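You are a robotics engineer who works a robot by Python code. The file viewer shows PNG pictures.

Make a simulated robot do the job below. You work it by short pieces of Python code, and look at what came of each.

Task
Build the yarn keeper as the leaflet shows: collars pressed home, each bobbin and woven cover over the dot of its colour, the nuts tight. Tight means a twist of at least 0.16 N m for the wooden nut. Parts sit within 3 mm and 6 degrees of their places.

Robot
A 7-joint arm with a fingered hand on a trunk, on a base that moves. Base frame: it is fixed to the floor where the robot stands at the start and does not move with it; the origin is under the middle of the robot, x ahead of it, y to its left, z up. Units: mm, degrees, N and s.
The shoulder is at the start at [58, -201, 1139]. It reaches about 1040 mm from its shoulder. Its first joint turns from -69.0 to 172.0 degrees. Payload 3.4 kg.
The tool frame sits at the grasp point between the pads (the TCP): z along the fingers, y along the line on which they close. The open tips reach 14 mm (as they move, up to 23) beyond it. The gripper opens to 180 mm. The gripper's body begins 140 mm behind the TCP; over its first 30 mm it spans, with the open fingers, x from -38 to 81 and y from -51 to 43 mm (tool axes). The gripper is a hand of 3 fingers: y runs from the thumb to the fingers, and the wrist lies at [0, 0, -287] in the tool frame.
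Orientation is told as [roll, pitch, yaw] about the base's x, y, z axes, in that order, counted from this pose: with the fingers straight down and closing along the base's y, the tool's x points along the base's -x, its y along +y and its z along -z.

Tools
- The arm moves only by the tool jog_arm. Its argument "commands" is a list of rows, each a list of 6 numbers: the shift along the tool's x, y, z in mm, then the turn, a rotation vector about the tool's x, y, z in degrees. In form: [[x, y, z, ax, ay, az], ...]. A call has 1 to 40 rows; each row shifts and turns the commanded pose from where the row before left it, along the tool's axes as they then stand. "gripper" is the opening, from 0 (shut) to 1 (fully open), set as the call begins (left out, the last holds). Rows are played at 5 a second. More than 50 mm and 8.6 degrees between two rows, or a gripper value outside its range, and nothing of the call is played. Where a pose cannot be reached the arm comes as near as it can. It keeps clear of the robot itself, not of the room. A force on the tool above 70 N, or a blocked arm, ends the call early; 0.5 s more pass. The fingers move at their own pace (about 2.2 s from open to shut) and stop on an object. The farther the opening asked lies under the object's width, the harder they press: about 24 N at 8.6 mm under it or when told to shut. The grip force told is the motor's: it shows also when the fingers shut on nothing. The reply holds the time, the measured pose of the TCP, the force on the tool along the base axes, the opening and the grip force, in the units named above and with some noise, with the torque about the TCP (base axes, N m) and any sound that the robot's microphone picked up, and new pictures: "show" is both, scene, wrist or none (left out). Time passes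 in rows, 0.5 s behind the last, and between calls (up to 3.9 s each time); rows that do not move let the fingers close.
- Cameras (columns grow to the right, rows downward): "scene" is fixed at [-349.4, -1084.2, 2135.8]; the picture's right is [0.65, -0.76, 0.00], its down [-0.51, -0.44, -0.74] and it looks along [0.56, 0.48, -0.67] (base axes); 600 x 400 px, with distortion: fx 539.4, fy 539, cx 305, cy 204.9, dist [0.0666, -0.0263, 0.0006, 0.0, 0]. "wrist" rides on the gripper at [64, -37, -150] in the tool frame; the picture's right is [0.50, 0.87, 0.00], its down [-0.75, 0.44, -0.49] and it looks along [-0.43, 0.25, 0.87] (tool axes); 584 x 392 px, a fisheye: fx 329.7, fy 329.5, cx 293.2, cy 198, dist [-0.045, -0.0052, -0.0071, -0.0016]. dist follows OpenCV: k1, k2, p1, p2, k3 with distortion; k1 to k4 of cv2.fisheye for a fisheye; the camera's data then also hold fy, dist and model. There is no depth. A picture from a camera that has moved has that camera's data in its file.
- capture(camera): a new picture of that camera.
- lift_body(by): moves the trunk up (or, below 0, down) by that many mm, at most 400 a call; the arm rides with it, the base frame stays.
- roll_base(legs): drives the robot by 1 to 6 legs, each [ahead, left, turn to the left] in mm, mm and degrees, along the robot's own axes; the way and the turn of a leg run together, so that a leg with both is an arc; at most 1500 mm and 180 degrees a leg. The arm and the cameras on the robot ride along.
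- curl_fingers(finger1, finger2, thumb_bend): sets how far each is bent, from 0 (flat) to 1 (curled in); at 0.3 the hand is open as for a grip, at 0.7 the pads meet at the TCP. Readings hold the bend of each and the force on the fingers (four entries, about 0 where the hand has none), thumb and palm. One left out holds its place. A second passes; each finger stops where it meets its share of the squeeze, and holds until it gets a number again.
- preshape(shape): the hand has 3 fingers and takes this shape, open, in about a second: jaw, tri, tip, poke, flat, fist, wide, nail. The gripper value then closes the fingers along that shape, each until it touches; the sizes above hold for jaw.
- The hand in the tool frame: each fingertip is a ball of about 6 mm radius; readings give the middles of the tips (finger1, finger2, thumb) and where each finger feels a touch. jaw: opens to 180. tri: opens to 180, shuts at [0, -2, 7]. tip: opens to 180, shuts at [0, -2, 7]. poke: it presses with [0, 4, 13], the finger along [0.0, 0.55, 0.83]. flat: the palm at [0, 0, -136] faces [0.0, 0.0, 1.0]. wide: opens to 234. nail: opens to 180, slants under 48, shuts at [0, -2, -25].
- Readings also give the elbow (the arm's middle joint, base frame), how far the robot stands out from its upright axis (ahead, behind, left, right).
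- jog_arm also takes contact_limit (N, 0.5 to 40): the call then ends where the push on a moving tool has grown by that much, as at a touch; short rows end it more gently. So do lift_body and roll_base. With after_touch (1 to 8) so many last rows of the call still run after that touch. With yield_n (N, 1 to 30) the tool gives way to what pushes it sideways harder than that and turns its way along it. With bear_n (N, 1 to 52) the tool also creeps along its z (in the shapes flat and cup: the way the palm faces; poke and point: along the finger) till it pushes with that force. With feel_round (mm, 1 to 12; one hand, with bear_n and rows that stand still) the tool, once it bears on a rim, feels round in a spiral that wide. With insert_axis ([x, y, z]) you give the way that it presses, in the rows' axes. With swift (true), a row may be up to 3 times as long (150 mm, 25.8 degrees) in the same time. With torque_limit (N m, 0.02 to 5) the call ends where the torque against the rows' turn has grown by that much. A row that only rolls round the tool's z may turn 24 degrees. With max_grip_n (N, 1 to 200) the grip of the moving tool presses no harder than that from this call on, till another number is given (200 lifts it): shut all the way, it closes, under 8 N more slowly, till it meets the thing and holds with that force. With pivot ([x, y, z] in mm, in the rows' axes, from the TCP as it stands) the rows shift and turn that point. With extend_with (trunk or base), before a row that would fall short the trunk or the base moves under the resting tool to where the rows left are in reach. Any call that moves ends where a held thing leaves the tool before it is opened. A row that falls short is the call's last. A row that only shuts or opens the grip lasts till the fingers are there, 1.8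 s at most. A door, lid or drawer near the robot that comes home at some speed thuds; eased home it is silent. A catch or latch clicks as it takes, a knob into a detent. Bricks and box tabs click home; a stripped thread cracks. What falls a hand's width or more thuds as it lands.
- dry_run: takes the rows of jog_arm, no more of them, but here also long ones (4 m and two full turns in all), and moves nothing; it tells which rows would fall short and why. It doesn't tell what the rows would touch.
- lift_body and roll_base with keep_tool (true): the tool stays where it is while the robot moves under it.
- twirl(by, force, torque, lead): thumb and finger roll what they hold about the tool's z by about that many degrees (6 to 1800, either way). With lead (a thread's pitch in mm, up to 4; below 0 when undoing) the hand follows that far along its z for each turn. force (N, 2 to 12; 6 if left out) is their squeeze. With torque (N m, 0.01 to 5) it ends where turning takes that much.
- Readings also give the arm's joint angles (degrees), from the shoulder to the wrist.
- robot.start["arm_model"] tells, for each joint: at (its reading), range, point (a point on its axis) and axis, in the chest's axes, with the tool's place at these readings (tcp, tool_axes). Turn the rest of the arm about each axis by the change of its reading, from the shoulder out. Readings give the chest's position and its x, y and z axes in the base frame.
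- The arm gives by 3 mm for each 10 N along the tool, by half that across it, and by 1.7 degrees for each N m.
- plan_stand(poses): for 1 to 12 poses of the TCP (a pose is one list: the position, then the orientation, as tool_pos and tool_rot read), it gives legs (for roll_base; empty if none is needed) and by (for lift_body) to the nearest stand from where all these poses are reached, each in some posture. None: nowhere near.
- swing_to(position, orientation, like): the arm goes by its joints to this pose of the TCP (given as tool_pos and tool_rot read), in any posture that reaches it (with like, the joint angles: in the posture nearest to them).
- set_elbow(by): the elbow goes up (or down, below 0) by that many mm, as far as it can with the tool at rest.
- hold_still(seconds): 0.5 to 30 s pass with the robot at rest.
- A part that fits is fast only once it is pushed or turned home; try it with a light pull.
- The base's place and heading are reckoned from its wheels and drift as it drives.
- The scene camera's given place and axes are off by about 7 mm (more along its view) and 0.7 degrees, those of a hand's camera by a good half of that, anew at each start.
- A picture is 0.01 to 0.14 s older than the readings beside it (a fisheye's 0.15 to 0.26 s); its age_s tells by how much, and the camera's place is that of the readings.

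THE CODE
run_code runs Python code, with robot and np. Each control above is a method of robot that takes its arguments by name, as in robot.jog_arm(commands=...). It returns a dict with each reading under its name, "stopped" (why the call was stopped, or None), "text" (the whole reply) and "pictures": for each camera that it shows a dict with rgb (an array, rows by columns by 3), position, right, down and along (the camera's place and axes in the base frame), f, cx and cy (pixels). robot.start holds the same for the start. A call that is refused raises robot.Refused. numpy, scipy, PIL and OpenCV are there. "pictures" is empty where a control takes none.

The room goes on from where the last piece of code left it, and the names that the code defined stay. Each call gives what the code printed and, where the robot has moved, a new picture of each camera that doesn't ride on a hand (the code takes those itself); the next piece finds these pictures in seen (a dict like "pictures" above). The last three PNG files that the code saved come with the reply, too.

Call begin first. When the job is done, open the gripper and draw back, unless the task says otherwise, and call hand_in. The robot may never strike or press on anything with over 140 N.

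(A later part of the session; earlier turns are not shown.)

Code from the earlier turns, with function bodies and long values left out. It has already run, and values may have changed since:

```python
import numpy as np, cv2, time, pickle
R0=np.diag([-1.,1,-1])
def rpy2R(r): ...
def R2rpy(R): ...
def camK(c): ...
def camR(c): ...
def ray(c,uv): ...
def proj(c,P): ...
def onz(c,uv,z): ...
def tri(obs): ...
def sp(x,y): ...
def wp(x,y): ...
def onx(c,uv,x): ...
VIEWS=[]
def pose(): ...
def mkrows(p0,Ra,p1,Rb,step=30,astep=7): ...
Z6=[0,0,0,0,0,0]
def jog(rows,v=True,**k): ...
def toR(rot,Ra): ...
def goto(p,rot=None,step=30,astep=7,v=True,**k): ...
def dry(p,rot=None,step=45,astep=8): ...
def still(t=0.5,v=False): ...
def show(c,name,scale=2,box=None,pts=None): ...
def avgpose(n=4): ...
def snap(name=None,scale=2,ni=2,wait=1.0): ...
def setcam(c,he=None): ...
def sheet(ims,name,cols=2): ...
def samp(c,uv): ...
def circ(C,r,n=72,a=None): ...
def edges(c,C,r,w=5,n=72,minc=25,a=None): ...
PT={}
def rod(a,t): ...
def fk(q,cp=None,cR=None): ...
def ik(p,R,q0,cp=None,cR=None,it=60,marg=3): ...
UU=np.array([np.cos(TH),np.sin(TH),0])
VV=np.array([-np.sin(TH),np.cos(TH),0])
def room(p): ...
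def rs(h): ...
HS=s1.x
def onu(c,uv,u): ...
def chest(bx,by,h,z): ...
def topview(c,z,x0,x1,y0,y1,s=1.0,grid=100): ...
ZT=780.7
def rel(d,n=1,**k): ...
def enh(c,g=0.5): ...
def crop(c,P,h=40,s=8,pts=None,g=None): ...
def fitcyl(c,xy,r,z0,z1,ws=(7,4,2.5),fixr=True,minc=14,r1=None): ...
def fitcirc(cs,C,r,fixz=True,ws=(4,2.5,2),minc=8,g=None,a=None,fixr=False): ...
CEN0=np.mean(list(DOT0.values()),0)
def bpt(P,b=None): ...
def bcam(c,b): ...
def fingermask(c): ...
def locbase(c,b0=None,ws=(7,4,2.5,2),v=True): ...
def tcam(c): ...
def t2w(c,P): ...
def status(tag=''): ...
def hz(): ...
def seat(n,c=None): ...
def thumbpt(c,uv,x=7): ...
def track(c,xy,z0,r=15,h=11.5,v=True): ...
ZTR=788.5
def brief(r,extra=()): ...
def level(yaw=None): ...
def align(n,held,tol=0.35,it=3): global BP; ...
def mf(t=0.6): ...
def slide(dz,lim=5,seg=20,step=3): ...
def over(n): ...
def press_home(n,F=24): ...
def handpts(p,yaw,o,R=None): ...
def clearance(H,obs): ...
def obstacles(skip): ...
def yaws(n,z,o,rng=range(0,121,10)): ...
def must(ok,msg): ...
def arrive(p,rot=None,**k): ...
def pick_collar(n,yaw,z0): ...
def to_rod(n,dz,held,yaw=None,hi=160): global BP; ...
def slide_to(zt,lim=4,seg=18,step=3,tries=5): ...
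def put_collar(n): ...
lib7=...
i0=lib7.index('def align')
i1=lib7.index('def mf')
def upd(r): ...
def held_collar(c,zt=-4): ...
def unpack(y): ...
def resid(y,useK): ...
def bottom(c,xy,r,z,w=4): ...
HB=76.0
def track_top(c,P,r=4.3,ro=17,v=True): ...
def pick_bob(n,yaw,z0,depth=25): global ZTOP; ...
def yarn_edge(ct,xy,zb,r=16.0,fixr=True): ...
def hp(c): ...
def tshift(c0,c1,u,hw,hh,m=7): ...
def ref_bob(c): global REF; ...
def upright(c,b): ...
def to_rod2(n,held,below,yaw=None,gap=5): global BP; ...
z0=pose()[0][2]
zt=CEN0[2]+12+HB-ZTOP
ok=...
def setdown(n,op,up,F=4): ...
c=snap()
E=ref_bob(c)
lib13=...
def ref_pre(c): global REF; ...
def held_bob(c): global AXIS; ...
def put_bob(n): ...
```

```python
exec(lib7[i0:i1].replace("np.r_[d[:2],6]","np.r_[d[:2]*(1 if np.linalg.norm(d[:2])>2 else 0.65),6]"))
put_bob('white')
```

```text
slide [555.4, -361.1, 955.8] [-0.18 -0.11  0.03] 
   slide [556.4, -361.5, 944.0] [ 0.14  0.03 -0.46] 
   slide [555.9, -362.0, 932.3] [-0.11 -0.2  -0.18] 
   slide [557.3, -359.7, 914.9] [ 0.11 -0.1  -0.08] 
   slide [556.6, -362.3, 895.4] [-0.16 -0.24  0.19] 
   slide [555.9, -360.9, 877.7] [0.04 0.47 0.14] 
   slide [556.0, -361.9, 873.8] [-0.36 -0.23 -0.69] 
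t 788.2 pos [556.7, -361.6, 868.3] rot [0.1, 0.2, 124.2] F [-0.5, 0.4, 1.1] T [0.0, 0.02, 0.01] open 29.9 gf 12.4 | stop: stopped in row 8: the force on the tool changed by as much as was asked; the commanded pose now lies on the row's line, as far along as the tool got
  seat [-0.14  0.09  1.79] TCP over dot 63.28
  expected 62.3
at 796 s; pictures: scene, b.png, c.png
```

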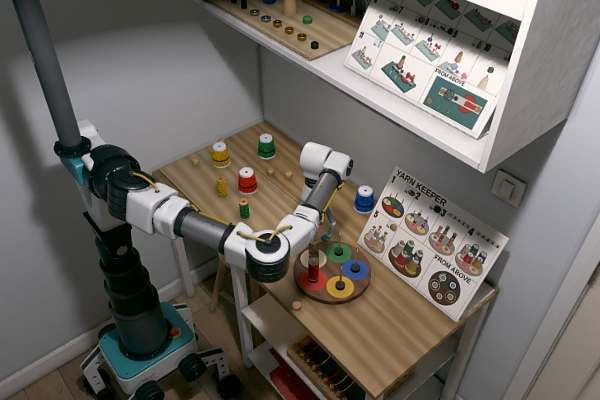

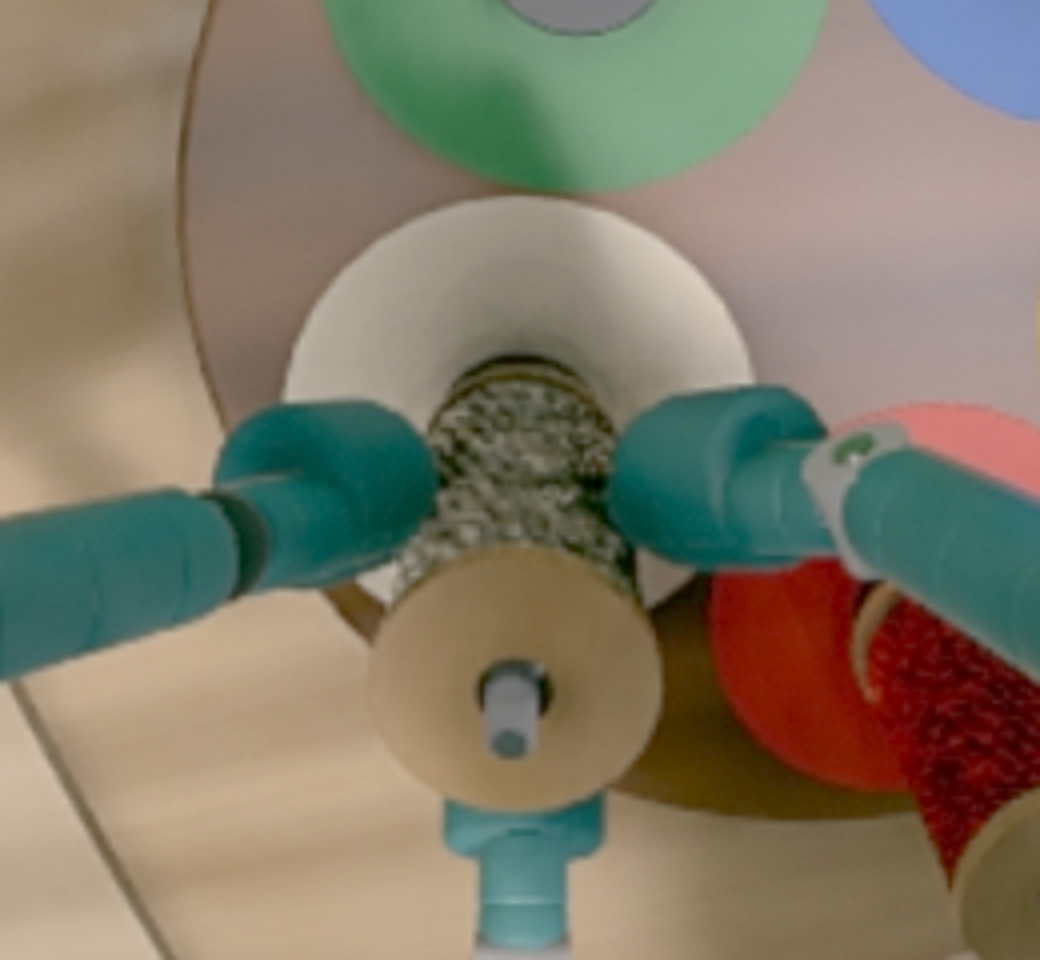

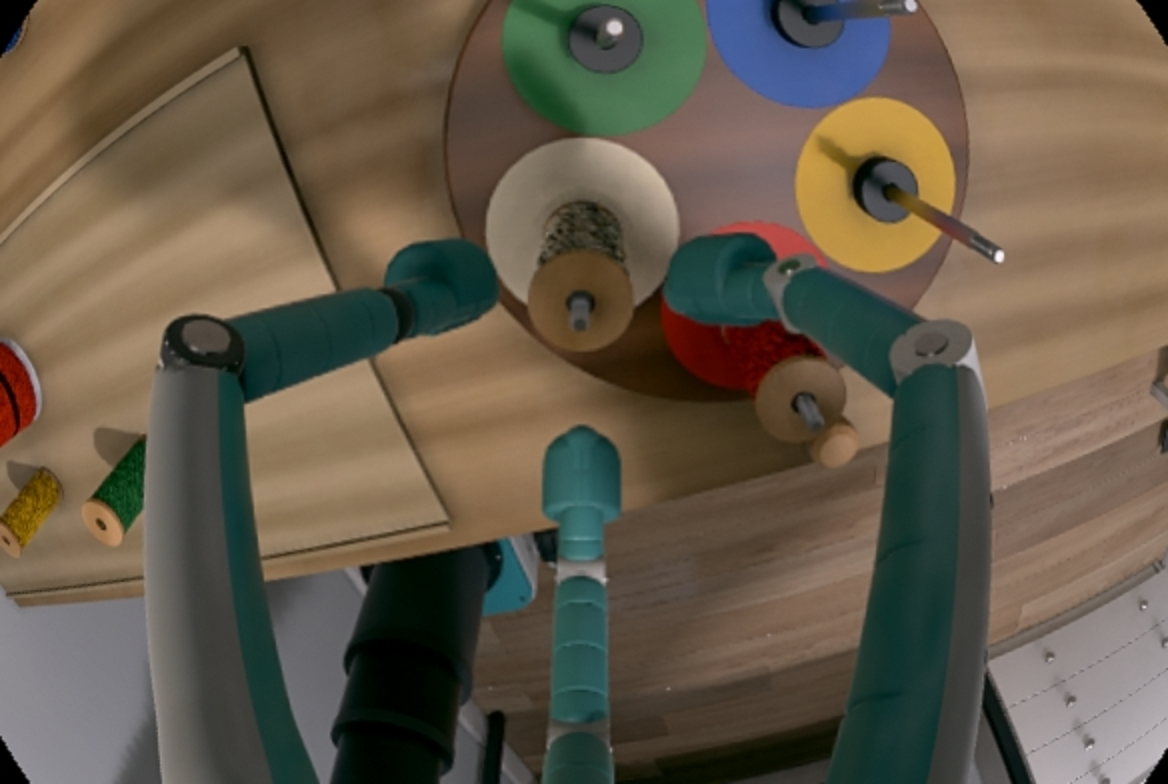

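```python
rel([0,0,30],2,v=False); arrive([570,-200,960],[0,0,80])
pick_bob('greenbob',70,ZTR); ref_pre(VIEWS[-1])
c=snap(); h,E=held_bob(c); show(enh(c,.6),'b.png',5,(215,80,365,250),E)
rel([0,0,122],5,v=False)
h,err=to_rod2('green',held_bob,HB-ZTOP)
```

```text
top: hole [556.53 -40.31] 0.14 rim [556.61 -40.72  17.14] 0.16 off [-0.09  0.18]
top: hole [556.44 -40.19] 0.07 rim [556.54 -40.33  17.02] 0.09 off [ 0.14 -0.47]
top: hole [557.08 -40.22] 0.06 rim [557.13 -40.37  16.99] 0.09 off [-0.53  0.7 ]
t 814.9 pos [556.3, -40.6, 837.3] rot [-0.1, -0.1, 69.8] F [0.1, 0.4, 0.9] T [-0.02, -0.01, 0.0] open 29.1 gf 13.7 | stop: None
[[15.6, 7.7, 7.2], [-13.2, 7.0, 6.8], [-0.2, -16.3, 6.8]]
  ref: top [0.7  0.33] bottom [0.63 0.64] edge [0.99 0.81]
  held: top [0.84 0.24] 0.07 bottom by texture [ 0.28 -0.85] 0.75 by edge [array([ 0.67, -0.19]), array([2.25, 0.66])] 0.12
base [-1.17 -2.31 -0.26 -0.26  0.   -0.43] inl 269 / 302 med 0.11
  held: top [ 0.78 -0.84] 0.05 bottom by texture [-0.66  0.72] 0.56 by edge [array([-0.21, -1.59]), array([ 1.38, -0.74])] 0.18
  lean [ 0.85 -0.87  0.  ]
  held: top [ 0.88 -1.12] 0.06 bottom by texture [-0.29 -2.75] 0.67 by edge [array([-0.25, -1.65]), array([ 1.34, -0.8 ])] 0.15
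base [-0.29 -1.76  0.97 -0.2   0.03 -0.51] inl 262 / 291 med 0.11
  held: top [ 0.89 -1.13] 0.05 bottom by texture [-0.21 -2.48] 0.64 by edge [array([-0.25, -1.6 ]), array([ 1.34, -0.75])] 0.18
  rod tip - part [ 0.05 -0.51 -4.4 ] TCP over tip 54.7
  held: top [ 0.85 -1.33] 0.07 bottom by texture [-0.76 -1.85] 0.6 by edge [array([-0.31, -1.65]), array([ 1.27, -0.8 ])] 0.18
  rod tip - part [ 0.72 -0.59 -4.58] TCP over tip 54.9
  held: top [ 0.98 -1.31] 0.07 bottom by texture [ 0.89 -3.57] 0.6 by edge [array([-0.3, -1.7]), array([ 1.29, -0.85])] 0.17
  rod tip - part [-1.57 -0.52 -4.46] TCP over tip 54.7
at 833 s; pictures: scene, b.png, a.png
```

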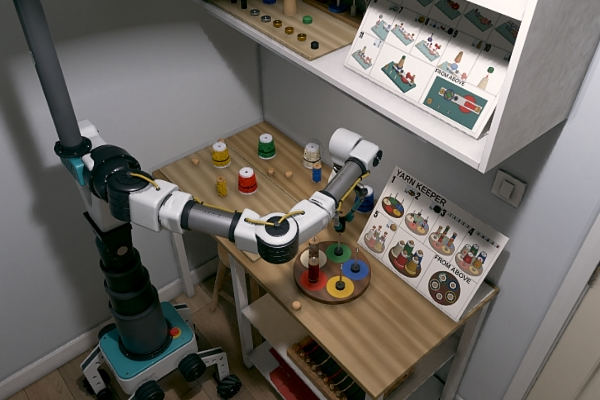

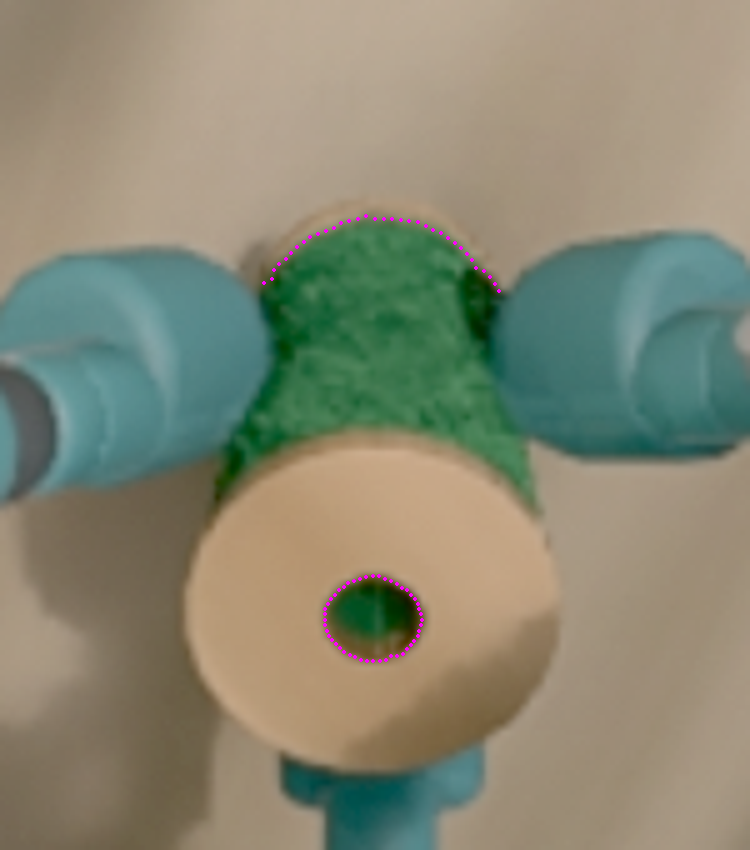

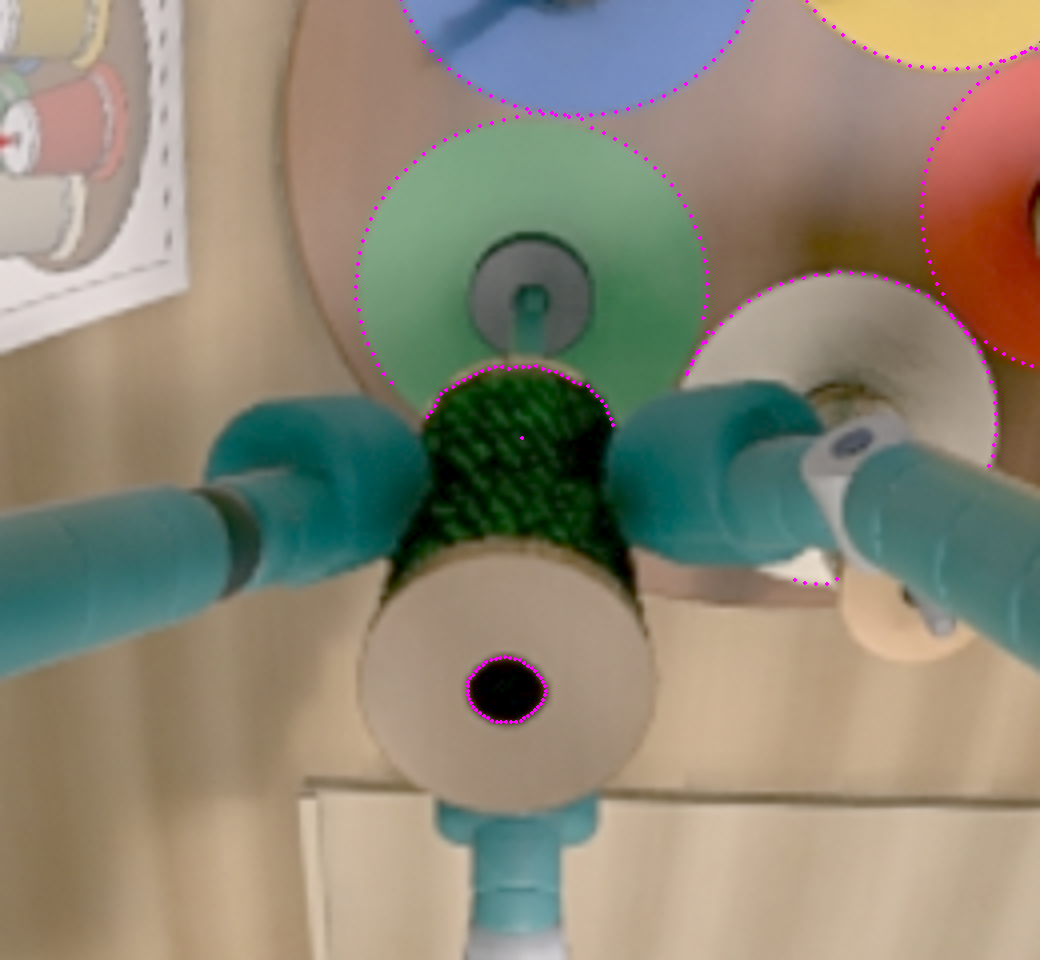

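```python
EDGE=0
def held_bob(c):
    global AXIS
    ct=tcam(c); xh,e,Eh=fitcirc([ct],[0,0,ZTOP],4.3,g=.6,ws=(8,4,2.5),fixr=True); zb=ZTOP-HB
    dn=ct['position'][:2]/np.linalg.norm(ct['position'][:2])
    x,e2,Eb=yarn_edge(ct,xh[:2]*.6,zb); bt=x[:2]-EDGE*1.8*dn
    print('  held: top',xh[:2],e,'bottom',bt,e2)
    AXIS=np.r_[xh[:2]-bt,HB]; AXIS/=np.linalg.norm(AXIS)
    return np.r_[bt,zb],np.vstack([Eh[0],Eb])
rel([0,0,6],v=False)
c=snap(); b,E=locbase(c); held_bob(c); upright(c,b); rel([0,0,-5],2,v=False)
c,b,E,h,err=align('green',held_bob,tol=.45,it=4); must(err<1,'not aligned')
put_bob('green')
```

```text
base [-1.8  -2.93  0.02 -0.25  0.03 -0.51] inl 265 / 294 med 0.12
  held: top [ 0.98 -1.31] 0.06 bottom [-0.29 -1.69] 0.16
  lean [-0.05  0.39 -0.  ]
base [-1.59 -1.57  0.17 -0.23  0.01 -0.53] inl 267 / 291 med 0.11
  held: top [ 0.98 -1.32] 0.06 bottom [-0.28 -1.68] 0.12
  rod tip - part [ 2.04  0.47 -5.44] TCP over tip 55.7
  held: top [ 1.15 -1.52] 0.07 bottom [-0.46 -2.03] 0.15
  rod tip - part [-0.77 -0.21 -5.49] TCP over tip 55.8
  held: top [ 1.33 -1.75] 0.08 bottom [-0.18 -2.22] 0.14
  rod tip - part [-0.29 -0.03 -5.39] TCP over tip 55.7
   slide [626.9, -404.5, 954.2] [-0.02 -0.09 -0.14] 
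   slide [627.1, -404.9, 941.9] [-0.21  0.26 -0.52] 
   slide [628.7, -404.8, 931.6] [ 0.25 -0.03 -0.71] 
   slide [627.7, -405.0, 913.4] [-0.24  0.02 -0.06] 
   slide [628.2, -405.6, 896.3] [-0.09 -0.25 -0.16] 
   slide [628.3, -404.2, 878.2] [-0.64 -0.78  0.07] 
   slide [628.0, -402.9, 872.6] [-0.38 -0.35  0.32] 
t 860.2 pos [627.9, -402.3, 866.3] rot [0.2, -0.6, 52.7] F [0.0, 0.0, 0.8] T [0.01, 0.03, 0.0] open 29.6 gf 13.8 | stop: stopped in row 10: the force on the tool changed by as much as was asked; the commanded pose now lies on the row's line, as far along as the tool got
  seat [ 0.58 -0.8   1.78] TCP over dot 60.02
  expected 61.3
at 868 s; pictures: scene, b.png, c.png
```

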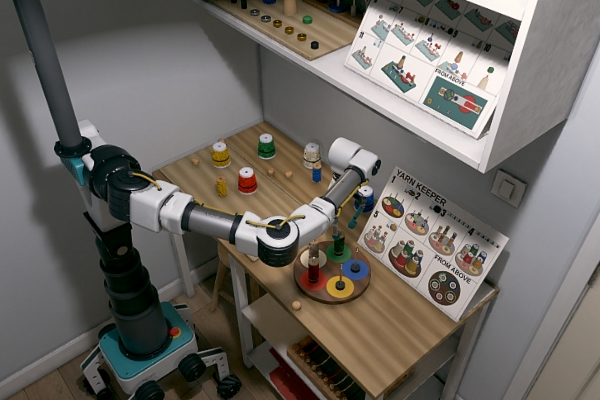

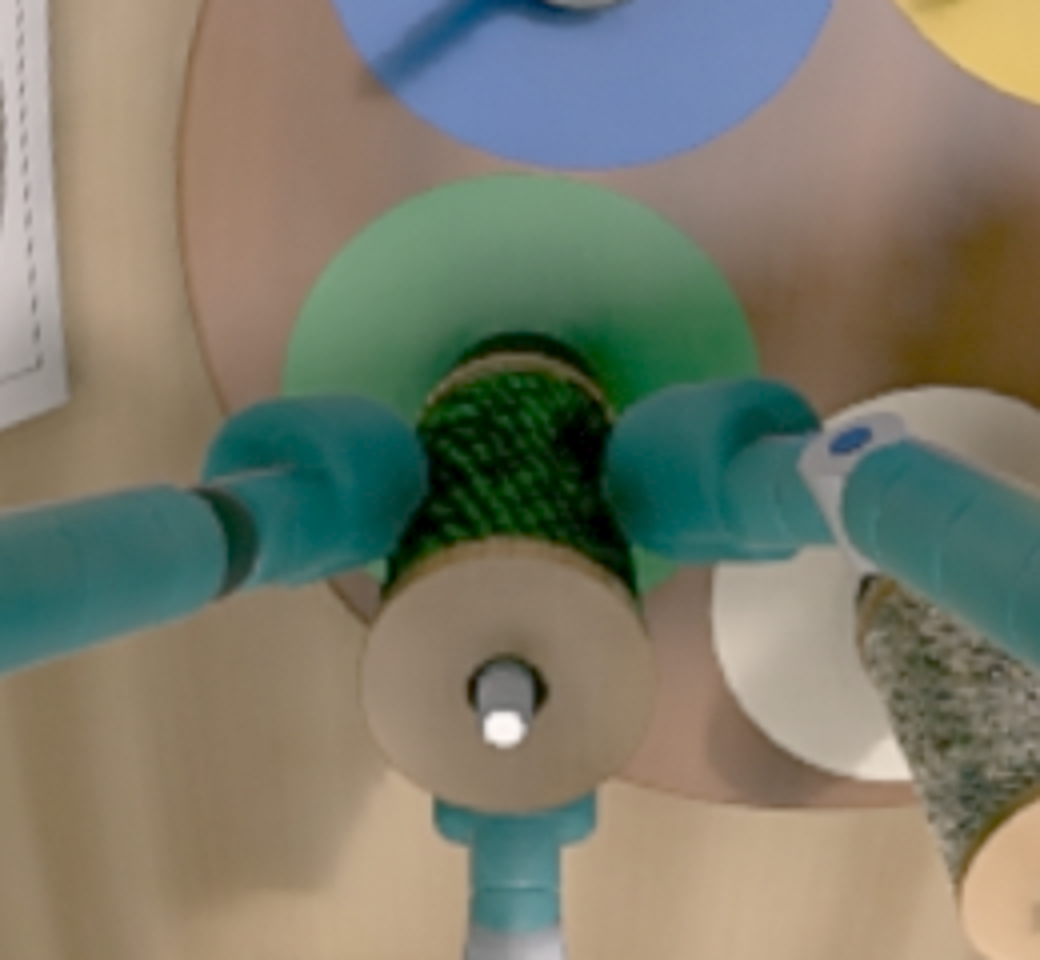

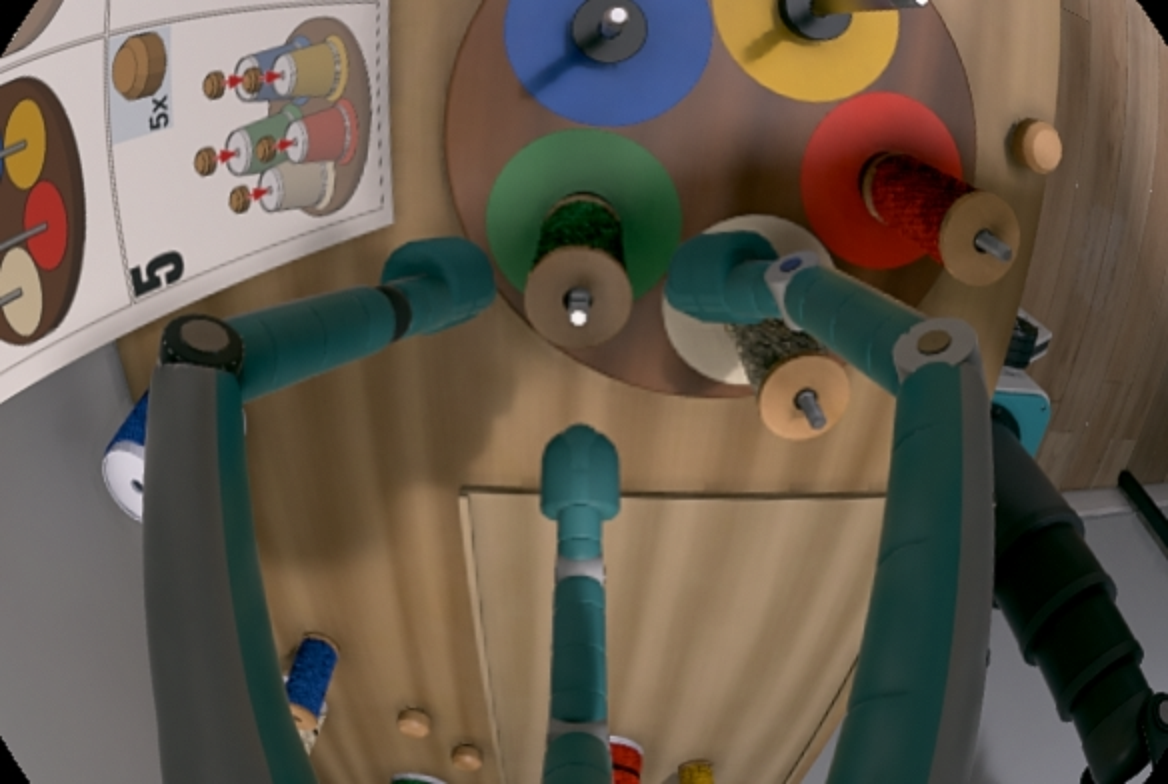

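```python
rel([0,0,30],2,v=False); arrive([600,-150,960],[0,0,80])
pick_bob('yelbob',115,ZTR)
c=snap(); h,E=held_bob(c); show(enh(c,.6),'b.png',5,(215,80,365,250),E)
rel([0,0,122],5,v=False); arrive([600,-150,987],[0,0,70])
h,err=to_rod2('yellow',held_bob,HB-ZTOP)
```

```text
top: hole [588.01 109.84] 0.07 rim [588.26 109.87  17.1 ] 0.16 off [-1.65 -0.32]
top: hole [587.32 109.76] 0.1 rim [587.36 109.54  16.93] 0.12 off [-0.59 -0.08]
top: hole [586.81 109.58] 0.05 rim [586.86 109.4   16.87] 0.12 off [0.   0.03]
t 887.6 pos [588.0, 110.4, 839.7] rot [0.1, -0.2, 115.1] F [1.0, 0.2, 0.4] T [-0.02, 0.03, -0.03] open 31.0 gf 13.9 | stop: None
[[14.7, 9.4, 6.7], [-12.0, 8.3, 6.8], [1.6, -16.7, 5.7]]
  held: top [-0.94  1.42] 0.07 bottom [-1.54 -1.26] 0.3
base [-1.09 -2.67  0.03 -0.08 -0.23 -0.54] inl 203 / 251 med 0.13
  held: top [-1.08  1.68] 0.08 bottom [-1.75  0.09] 0.22
  lean [1.25 0.1  0.  ]
  held: top [-1.1   1.67] 0.08 bottom [-1.73  0.08] 0.2
base [-2.26 -2.33 -0.01 -0.06 -0.21 -0.57] inl 208 / 265 med 0.14
  held: top [-1.    1.73] 0.06 bottom [-1.51  0.19] 0.2
  rod tip - part [-0.48 -0.22 -5.63] TCP over tip 55.9
  held: top [-1.08  1.7 ] 0.08 bottom [-1.77  0.57] 0.19
  rod tip - part [ 0.83 -0.32 -5.8 ] TCP over tip 56.1
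  held: top [-1.09  1.75] 0.06 bottom [-1.81  0.77] 0.17
  rod tip - part [ 0.58  0.04 -5.77] TCP over tip 56.1
at 908 s; pictures: scene, b.png, a.png
```

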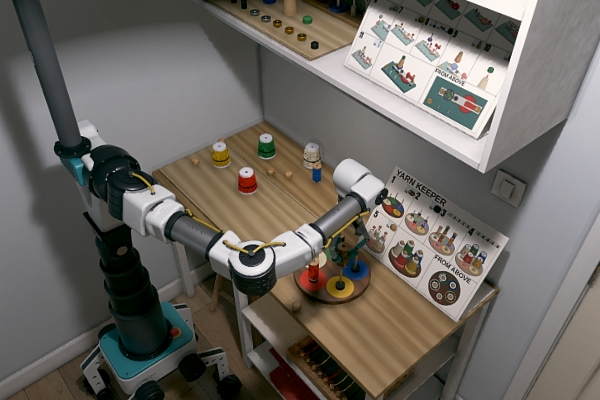

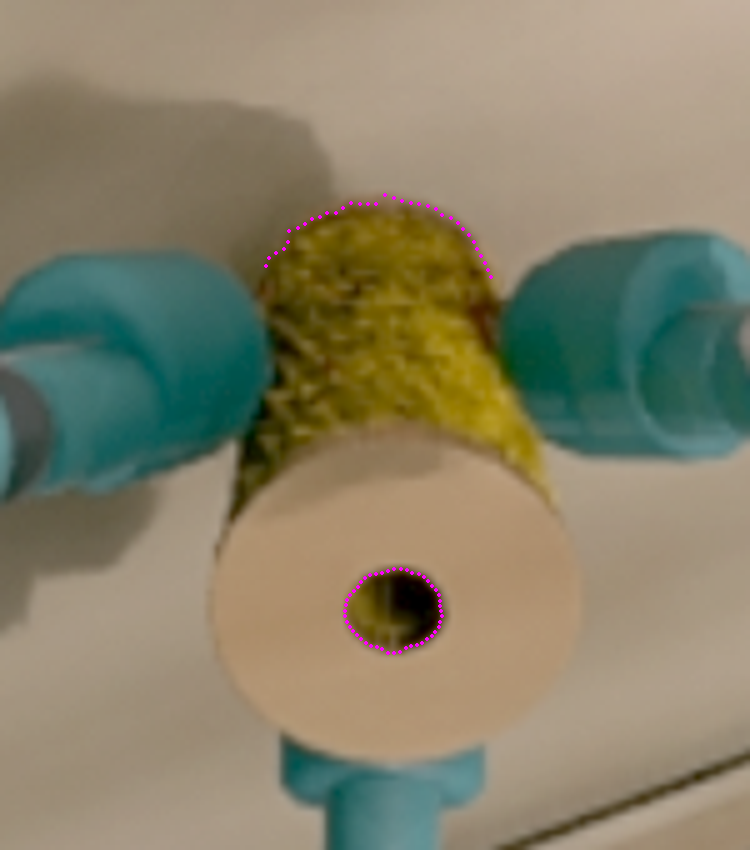

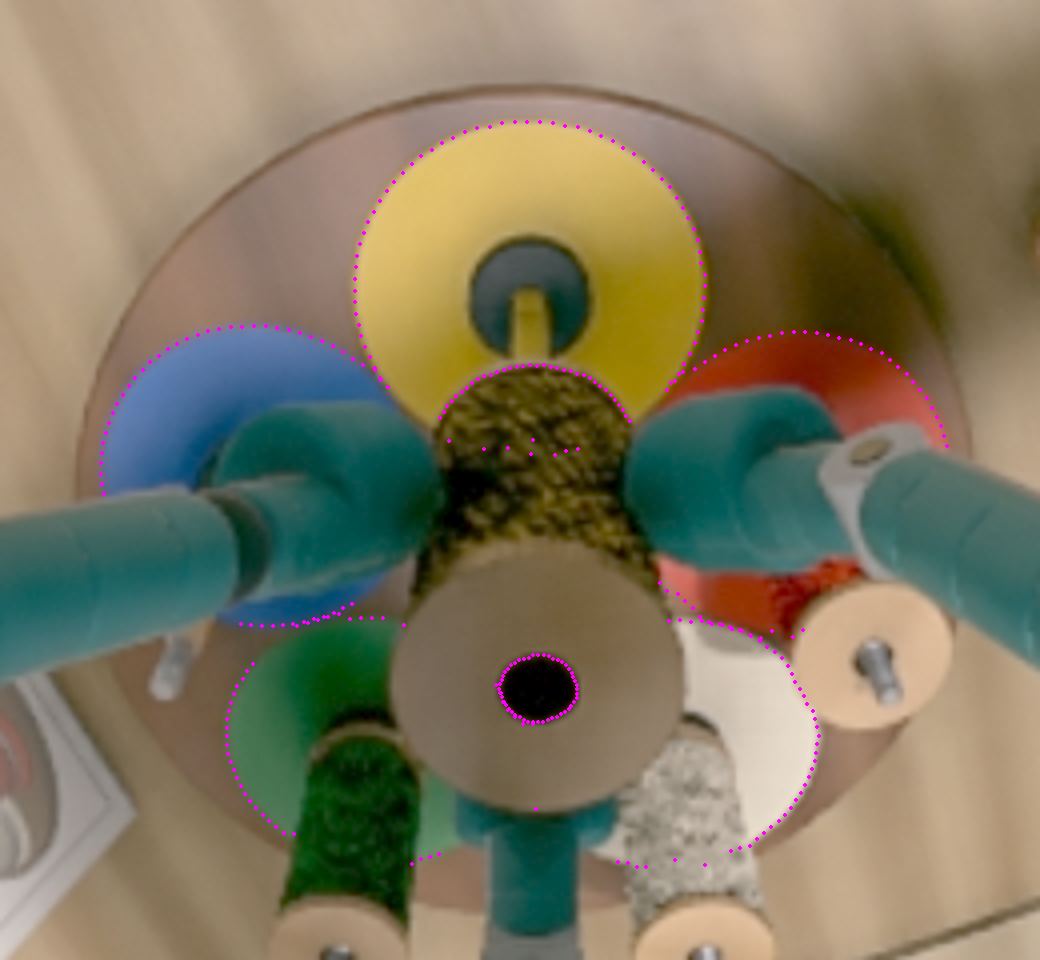

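```python
put_bob('yellow')
rel([0,0,30],2,v=False); arrive([650,-200,960],[0,0,70])
dry([881,-103,930],[0,0,80]); dry([881,-103,832],[0,0,80])
for ps in ([[881,-103,832,0,0,80],[881,-103,930,0,0,80]],): print(robot.plan_stand(poses=ps)['text'])
```

```text
slide [523.1, -497.8, 953.8] [-0.39  0.03 -0.39] 
   slide [522.6, -498.1, 941.9] [-0.11  0.2  -0.25] 
   slide [524.5, -497.6, 932.7] [-0.21 -0.06 -0.28] 
   slide [524.8, -496.7, 915.5] [-0.38 -0.26  0.03] 
   slide [524.3, -496.9, 897.9] [-2.    0.04  0.5 ] 
   slide [523.6, -498.1, 877.9] [-0.63 -0.23 -0.19] 
   slide [523.8, -497.1, 874.3] [-0.29  0.16 -0.02] 
   slide [523.2, -497.8, 872.1] [-0.45  0.36 -0.93] 
t 929.7 pos [524.6, -497.4, 866.1] rot [1.2, -0.5, 29.0] F [-0.6, 0.2, 2.2] T [0.01, 0.04, -0.01] open 30.0 gf 13.6 | stop: stopped in row 8: the force on the tool changed by as much as was asked; the commanded pose now lies on the row's line, as far along as the tool got
  seat [0.06 0.46 1.62] TCP over dot 61.68
  expected 61.3
would fall short: row 6 (row 6: joint 4 at its end (1 is at the shoulder); short by 11.0 mm and 0.0 degrees; another posture of the arm reaches the last pose; with extend_with the robot looks for a place from which the rows are in reach)
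fingertips at the last pose, as now bent (base frame): [[862.0, -127.0, 923.0], [871.0, -72.0, 923.0], [915.0, -108.0, 923.0]]
would fall short: row 7 (row 7: joint 4 at its end (1 is at the shoulder); short by 21.0 mm and 1.0 degrees; the last pose is in reach with the trunk moved by -50.0 mm; with extend_with the robot looks for a place from which the rows are in reach)
fingertips at the last pose, as now bent (base frame): [[862.0, -126.0, 825.0], [872.0, -71.0, 825.0], [915.0, -107.0, 825.0]]
legs: [[75.0, 75.0, 0.0], [0.0, 0.0, 15.0]]
by: -100.0
at 942 s; pictures: scene, b.png, c.png
```

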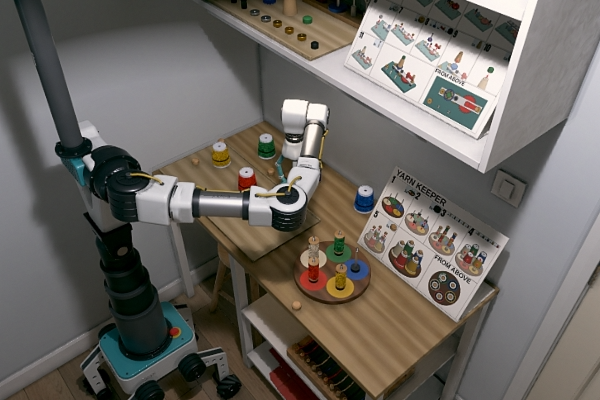

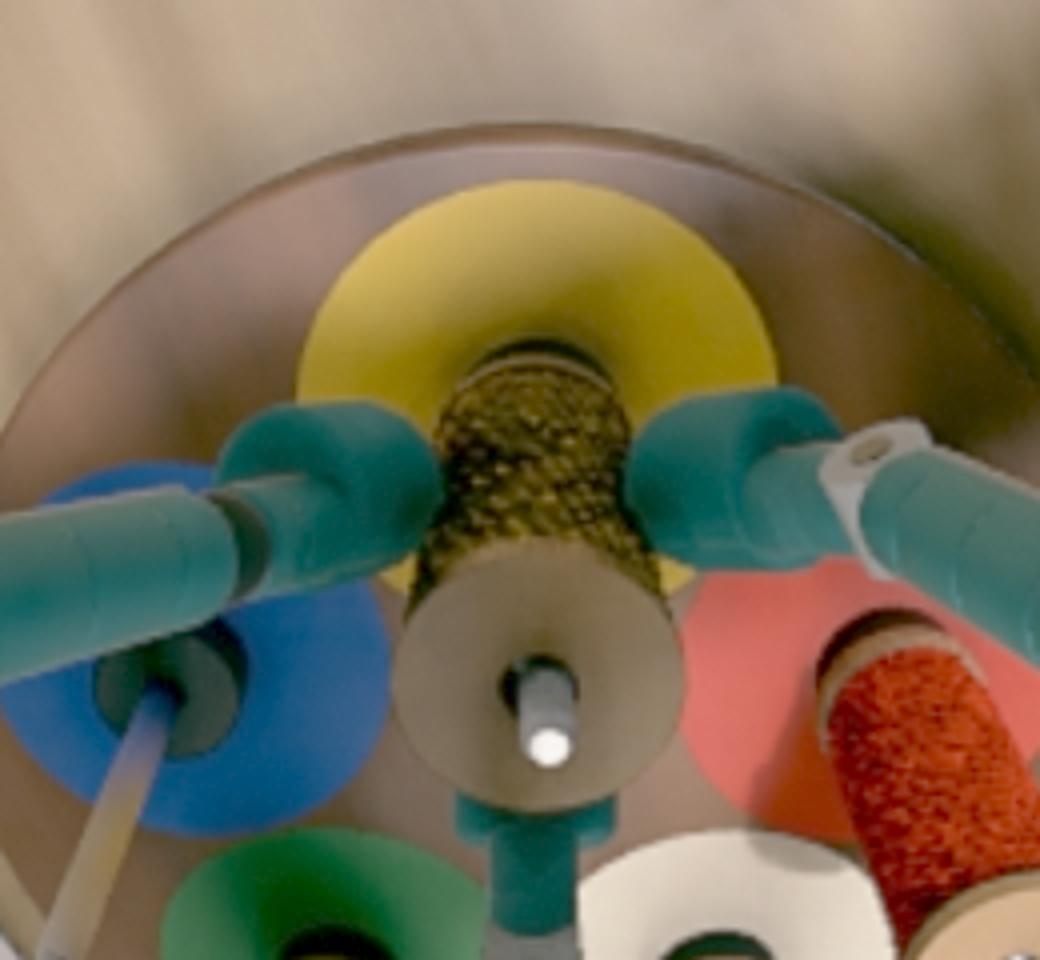

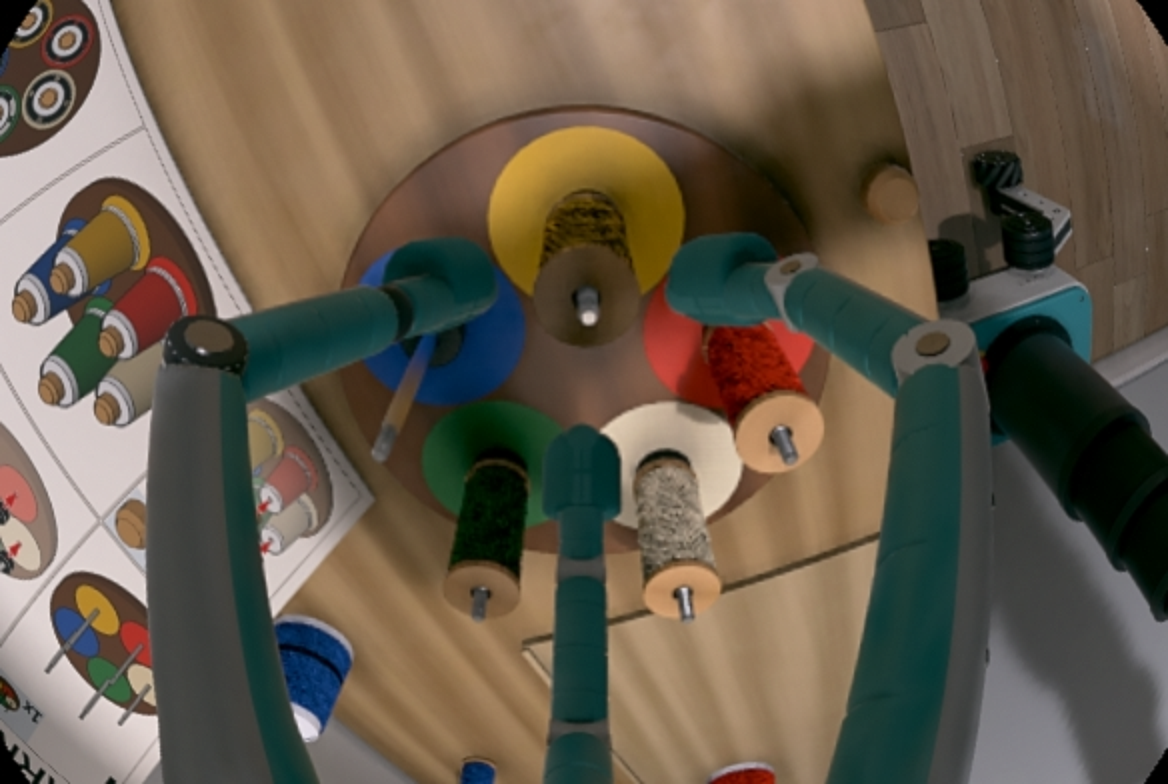

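```python
arrive([520,-60,965],[0,0,140]); c=snap('a.png')
T={'green rod':[630,-404,985],'red rod':[490,-415,870],'red hi':[490,-415,985],'yel rod':[524,-495,985],'blue rod':[610,-488,870]}
for n in ('bluebob','bluecov','whitecov','greencov','yelcov','nut2','nut4','nut5'): T[n]=PT[n]-[0,0,15]*np.array(n[0]!='n'); 
T['whitecov hi']=PT['whitecov']+[0,0,80]
for st in [(192,123,-8.5,1200),(192,123,-8.5,1141),(200,180,-8.5,1141)]:
    cp,cR=chest(*st); print(st)
    for n,p in T.items():
        q,e=ik(np.array(p),rpy2R([0,0,st[2]+70]),[70,40,-80,80,-100,85,60],cp,cR)
        print('  ',n,round(e),q.round(),room(fk(q,cp,cR)[2][3]).round())
```

```text
(192, 123, -8.5, 1200)
   green rod 0 [ 87.  74. -70.  86. -93. 103.  32.] [ 350. -412. 1196.]
   red rod 0 [ 70.  96. -75. 107. -90.  81.  31.] [ 208. -436. 1214.]
   red hi 0 [ 81.  96. -68. 106. -86.  99.  31.] [ 207. -436. 1216.]
   yel rod 0 [ 82.  91. -68.  89. -90. 100.  18.] [ 241. -435. 1209.]
   blue rod 0 [ 75.  78. -74.  78. -93.  87.  19.] [ 320. -421. 1176.]
   bluebob 0 [  84.   21.  -78.   47. -103.   89.   45.] [ 580. -157. 1141.]
   bluecov 0 [  86.   28.  -77.   25. -101.   87.   16.] [ 566. -203. 1157.]
   whitecov 8 [  87.   -6.  -47.    5. -134.   86.   30.] [ 593.   16. 1177.]
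   greencov 0 [  86.   -9.  -79.   31. -105.   89.   59.] [ 586.   39. 1151.]
   yelcov 0 [  82.   -4.  -80.   69. -105.   95.   91.] [ 588.    6. 1123.]
   nut2 0 [  79.   17.  -80.   59. -105.   87.   61.] [ 579. -136. 1107.]
   nut4 0 [  76.  -12.  -84.   71. -110.   93.  101.] [ 566.   58. 1085.]
   nut5 23 [  82.  -20.  -86.   37. -103.   82.   77.] [ 557.  111. 1128.]
   whitecov hi 6 [  95.   -6.  -57.    5. -122.   93.   30.] [ 593.   18. 1223.]
(192, 123, -8.5, 1141)
   green rod 0 [ 94.  74. -66.  87. -92. 111.  33.] [ 365. -412. 1148.]
   red rod 0 [ 77.  99. -71. 109. -87.  89.  30.] [ 203. -435. 1164.]
   red hi 0 [ 88.  96. -62. 105. -83. 108.  31.] [ 222. -436. 1159.]
   yel rod 0 [ 89.  91. -62.  89. -90. 109.  18.] [ 256. -435. 1154.]
   blue rod 0 [ 82.  81. -70.  81. -93.  95.  20.] [ 321. -425. 1129.]
   bluebob 0 [  90.   24.  -76.   54. -102.   95.   49.] [ 594. -176. 1105.]
   bluecov 0 [  92.   33.  -75.   36. -102.   93.   22.] [ 568. -236. 1119.]
   whitecov 0 [  95.   -1.  -76.   17. -104.   91.   37.] [ 615.  -15. 1131.]
   greencov 0 [  92.   -5.  -77.   40. -103.   95.   64.] [ 610.   17. 1116.]
   yelcov 0 [  89.   -4.  -77.   73. -102.  100.   95.] [ 609.    6. 1090.]
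   nut2 0 [  85.   20.  -77.   66. -104.   93.   65.] [ 596. -152. 1070.]
   nut4 0 [  83.  -12.  -80.   75. -107.   98.  105.] [ 590.   59. 1052.]
   nut5 15 [ 92. -20. -88.  40. -96.  86.  80.] [ 579.  111. 1107.]
   whitecov hi 0 [ 103.   -4.  -76.   10. -102.   98.   34.] [ 610.    6. 1186.]
(200, 180, -8.5, 1141)
   green rod 0 [ 94.  76. -66.  80. -94. 111.  23.] [ 352. -359. 1149.]
   red rod 0 [ 76. 101. -71. 101. -86.  88.  21.] [ 191. -376. 1168.]
   red hi 0 [ 87.  98. -62.  98. -86. 108.  21.] [ 209. -378. 1162.]
   yel rod 0 [ 89.  91. -61.  79. -93. 110.   8.] [ 257. -378. 1154.]
   blue rod 0 [ 82.  81. -70.  72. -94.  95.  11.] [ 321. -368. 1130.]
   bluebob 0 [  90.   29.  -76.   55. -101.   95.   45.] [ 579. -153. 1105.]
   bluecov 0 [  93.   34.  -75.   28. -102.   93.   13.] [ 565. -184. 1124.]
   whitecov 0 [  94.    8.  -76.   26. -103.   92.   37.] [ 615.  -15. 1125.]
   greencov 0 [  91.    4.  -77.   50. -103.   96.   65.] [ 614.   14. 1108.]
   yelcov 0 [  88.    5.  -77.   82. -101.  101.   95.] [ 612.    6. 1085.]
   nut2 0 [  85.   27.  -77.   70. -103.   93.   61.] [ 580. -138. 1070.]
   nut4 0 [  82.   -3.  -80.   86. -106.   99.  106.] [ 600.   60. 1046.]
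   nut5 0 [  87.  -14.  -79.   48. -106.   93.   80.] [ 592.  128. 1081.]
   whitecov hi 0 [ 102.    6.  -76.   22. -102.   99.   35.] [ 614.   -3. 1177.]
at 945 s; pictures: scene, a.png
```

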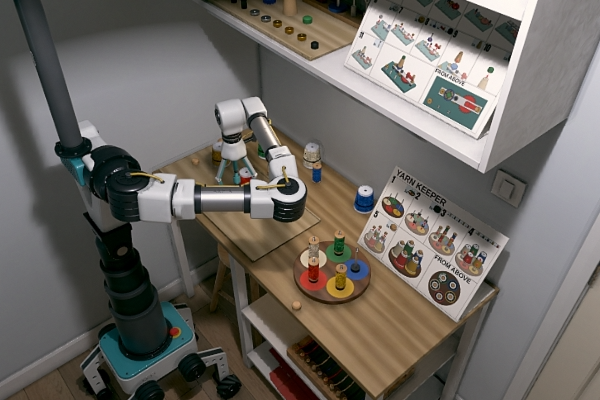

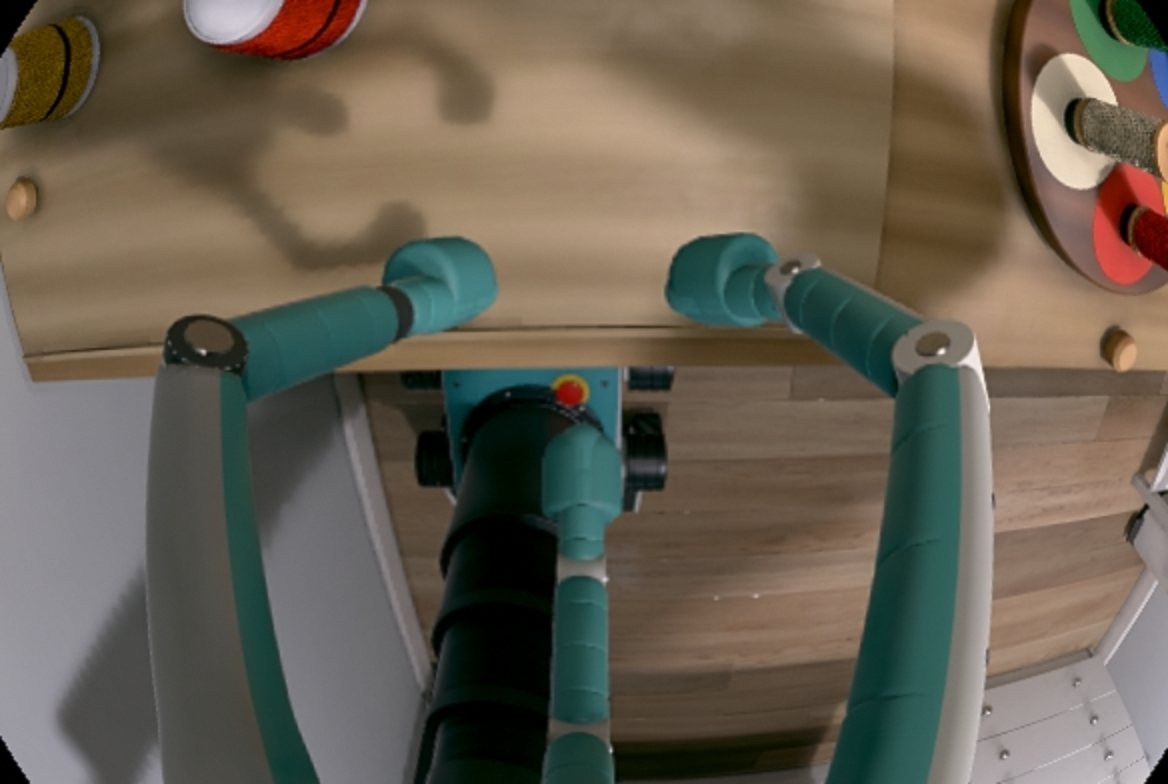

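```python
def scene():
    c=dict(robot.capture(camera='scene')['pictures']['scene']); c['rawp']=np.array(c['position'],float); c['rawR']=camR(c); return setcam(c,HS)
Sx=scene()
def rline(u,vs,z): return [u*UU+v*VV+[0,0,z] for v in vs]
pts=np.vstack([proj(Sx,rline(u,np.arange(-400,500,20),0)) for u in (430,)]+[proj(Sx,rline(u,np.arange(-400,500,100),0)) for u in (380,480)])
show(enh(Sx,.7),'a.png',6,(130,250,330,400),pts)
V1=VIEWS[1]
show(enh(V1,.7),'b.png',4,(130,0,480,260),np.vstack([proj(V1,rline(430,np.arange(-600,500,20),z)) for z in (0,)]+[proj(V1,rline(430,np.arange(-600,100,50),z)) for z in (150,)]))
```

```text
at 945 s; pictures: a.png, b.png
```

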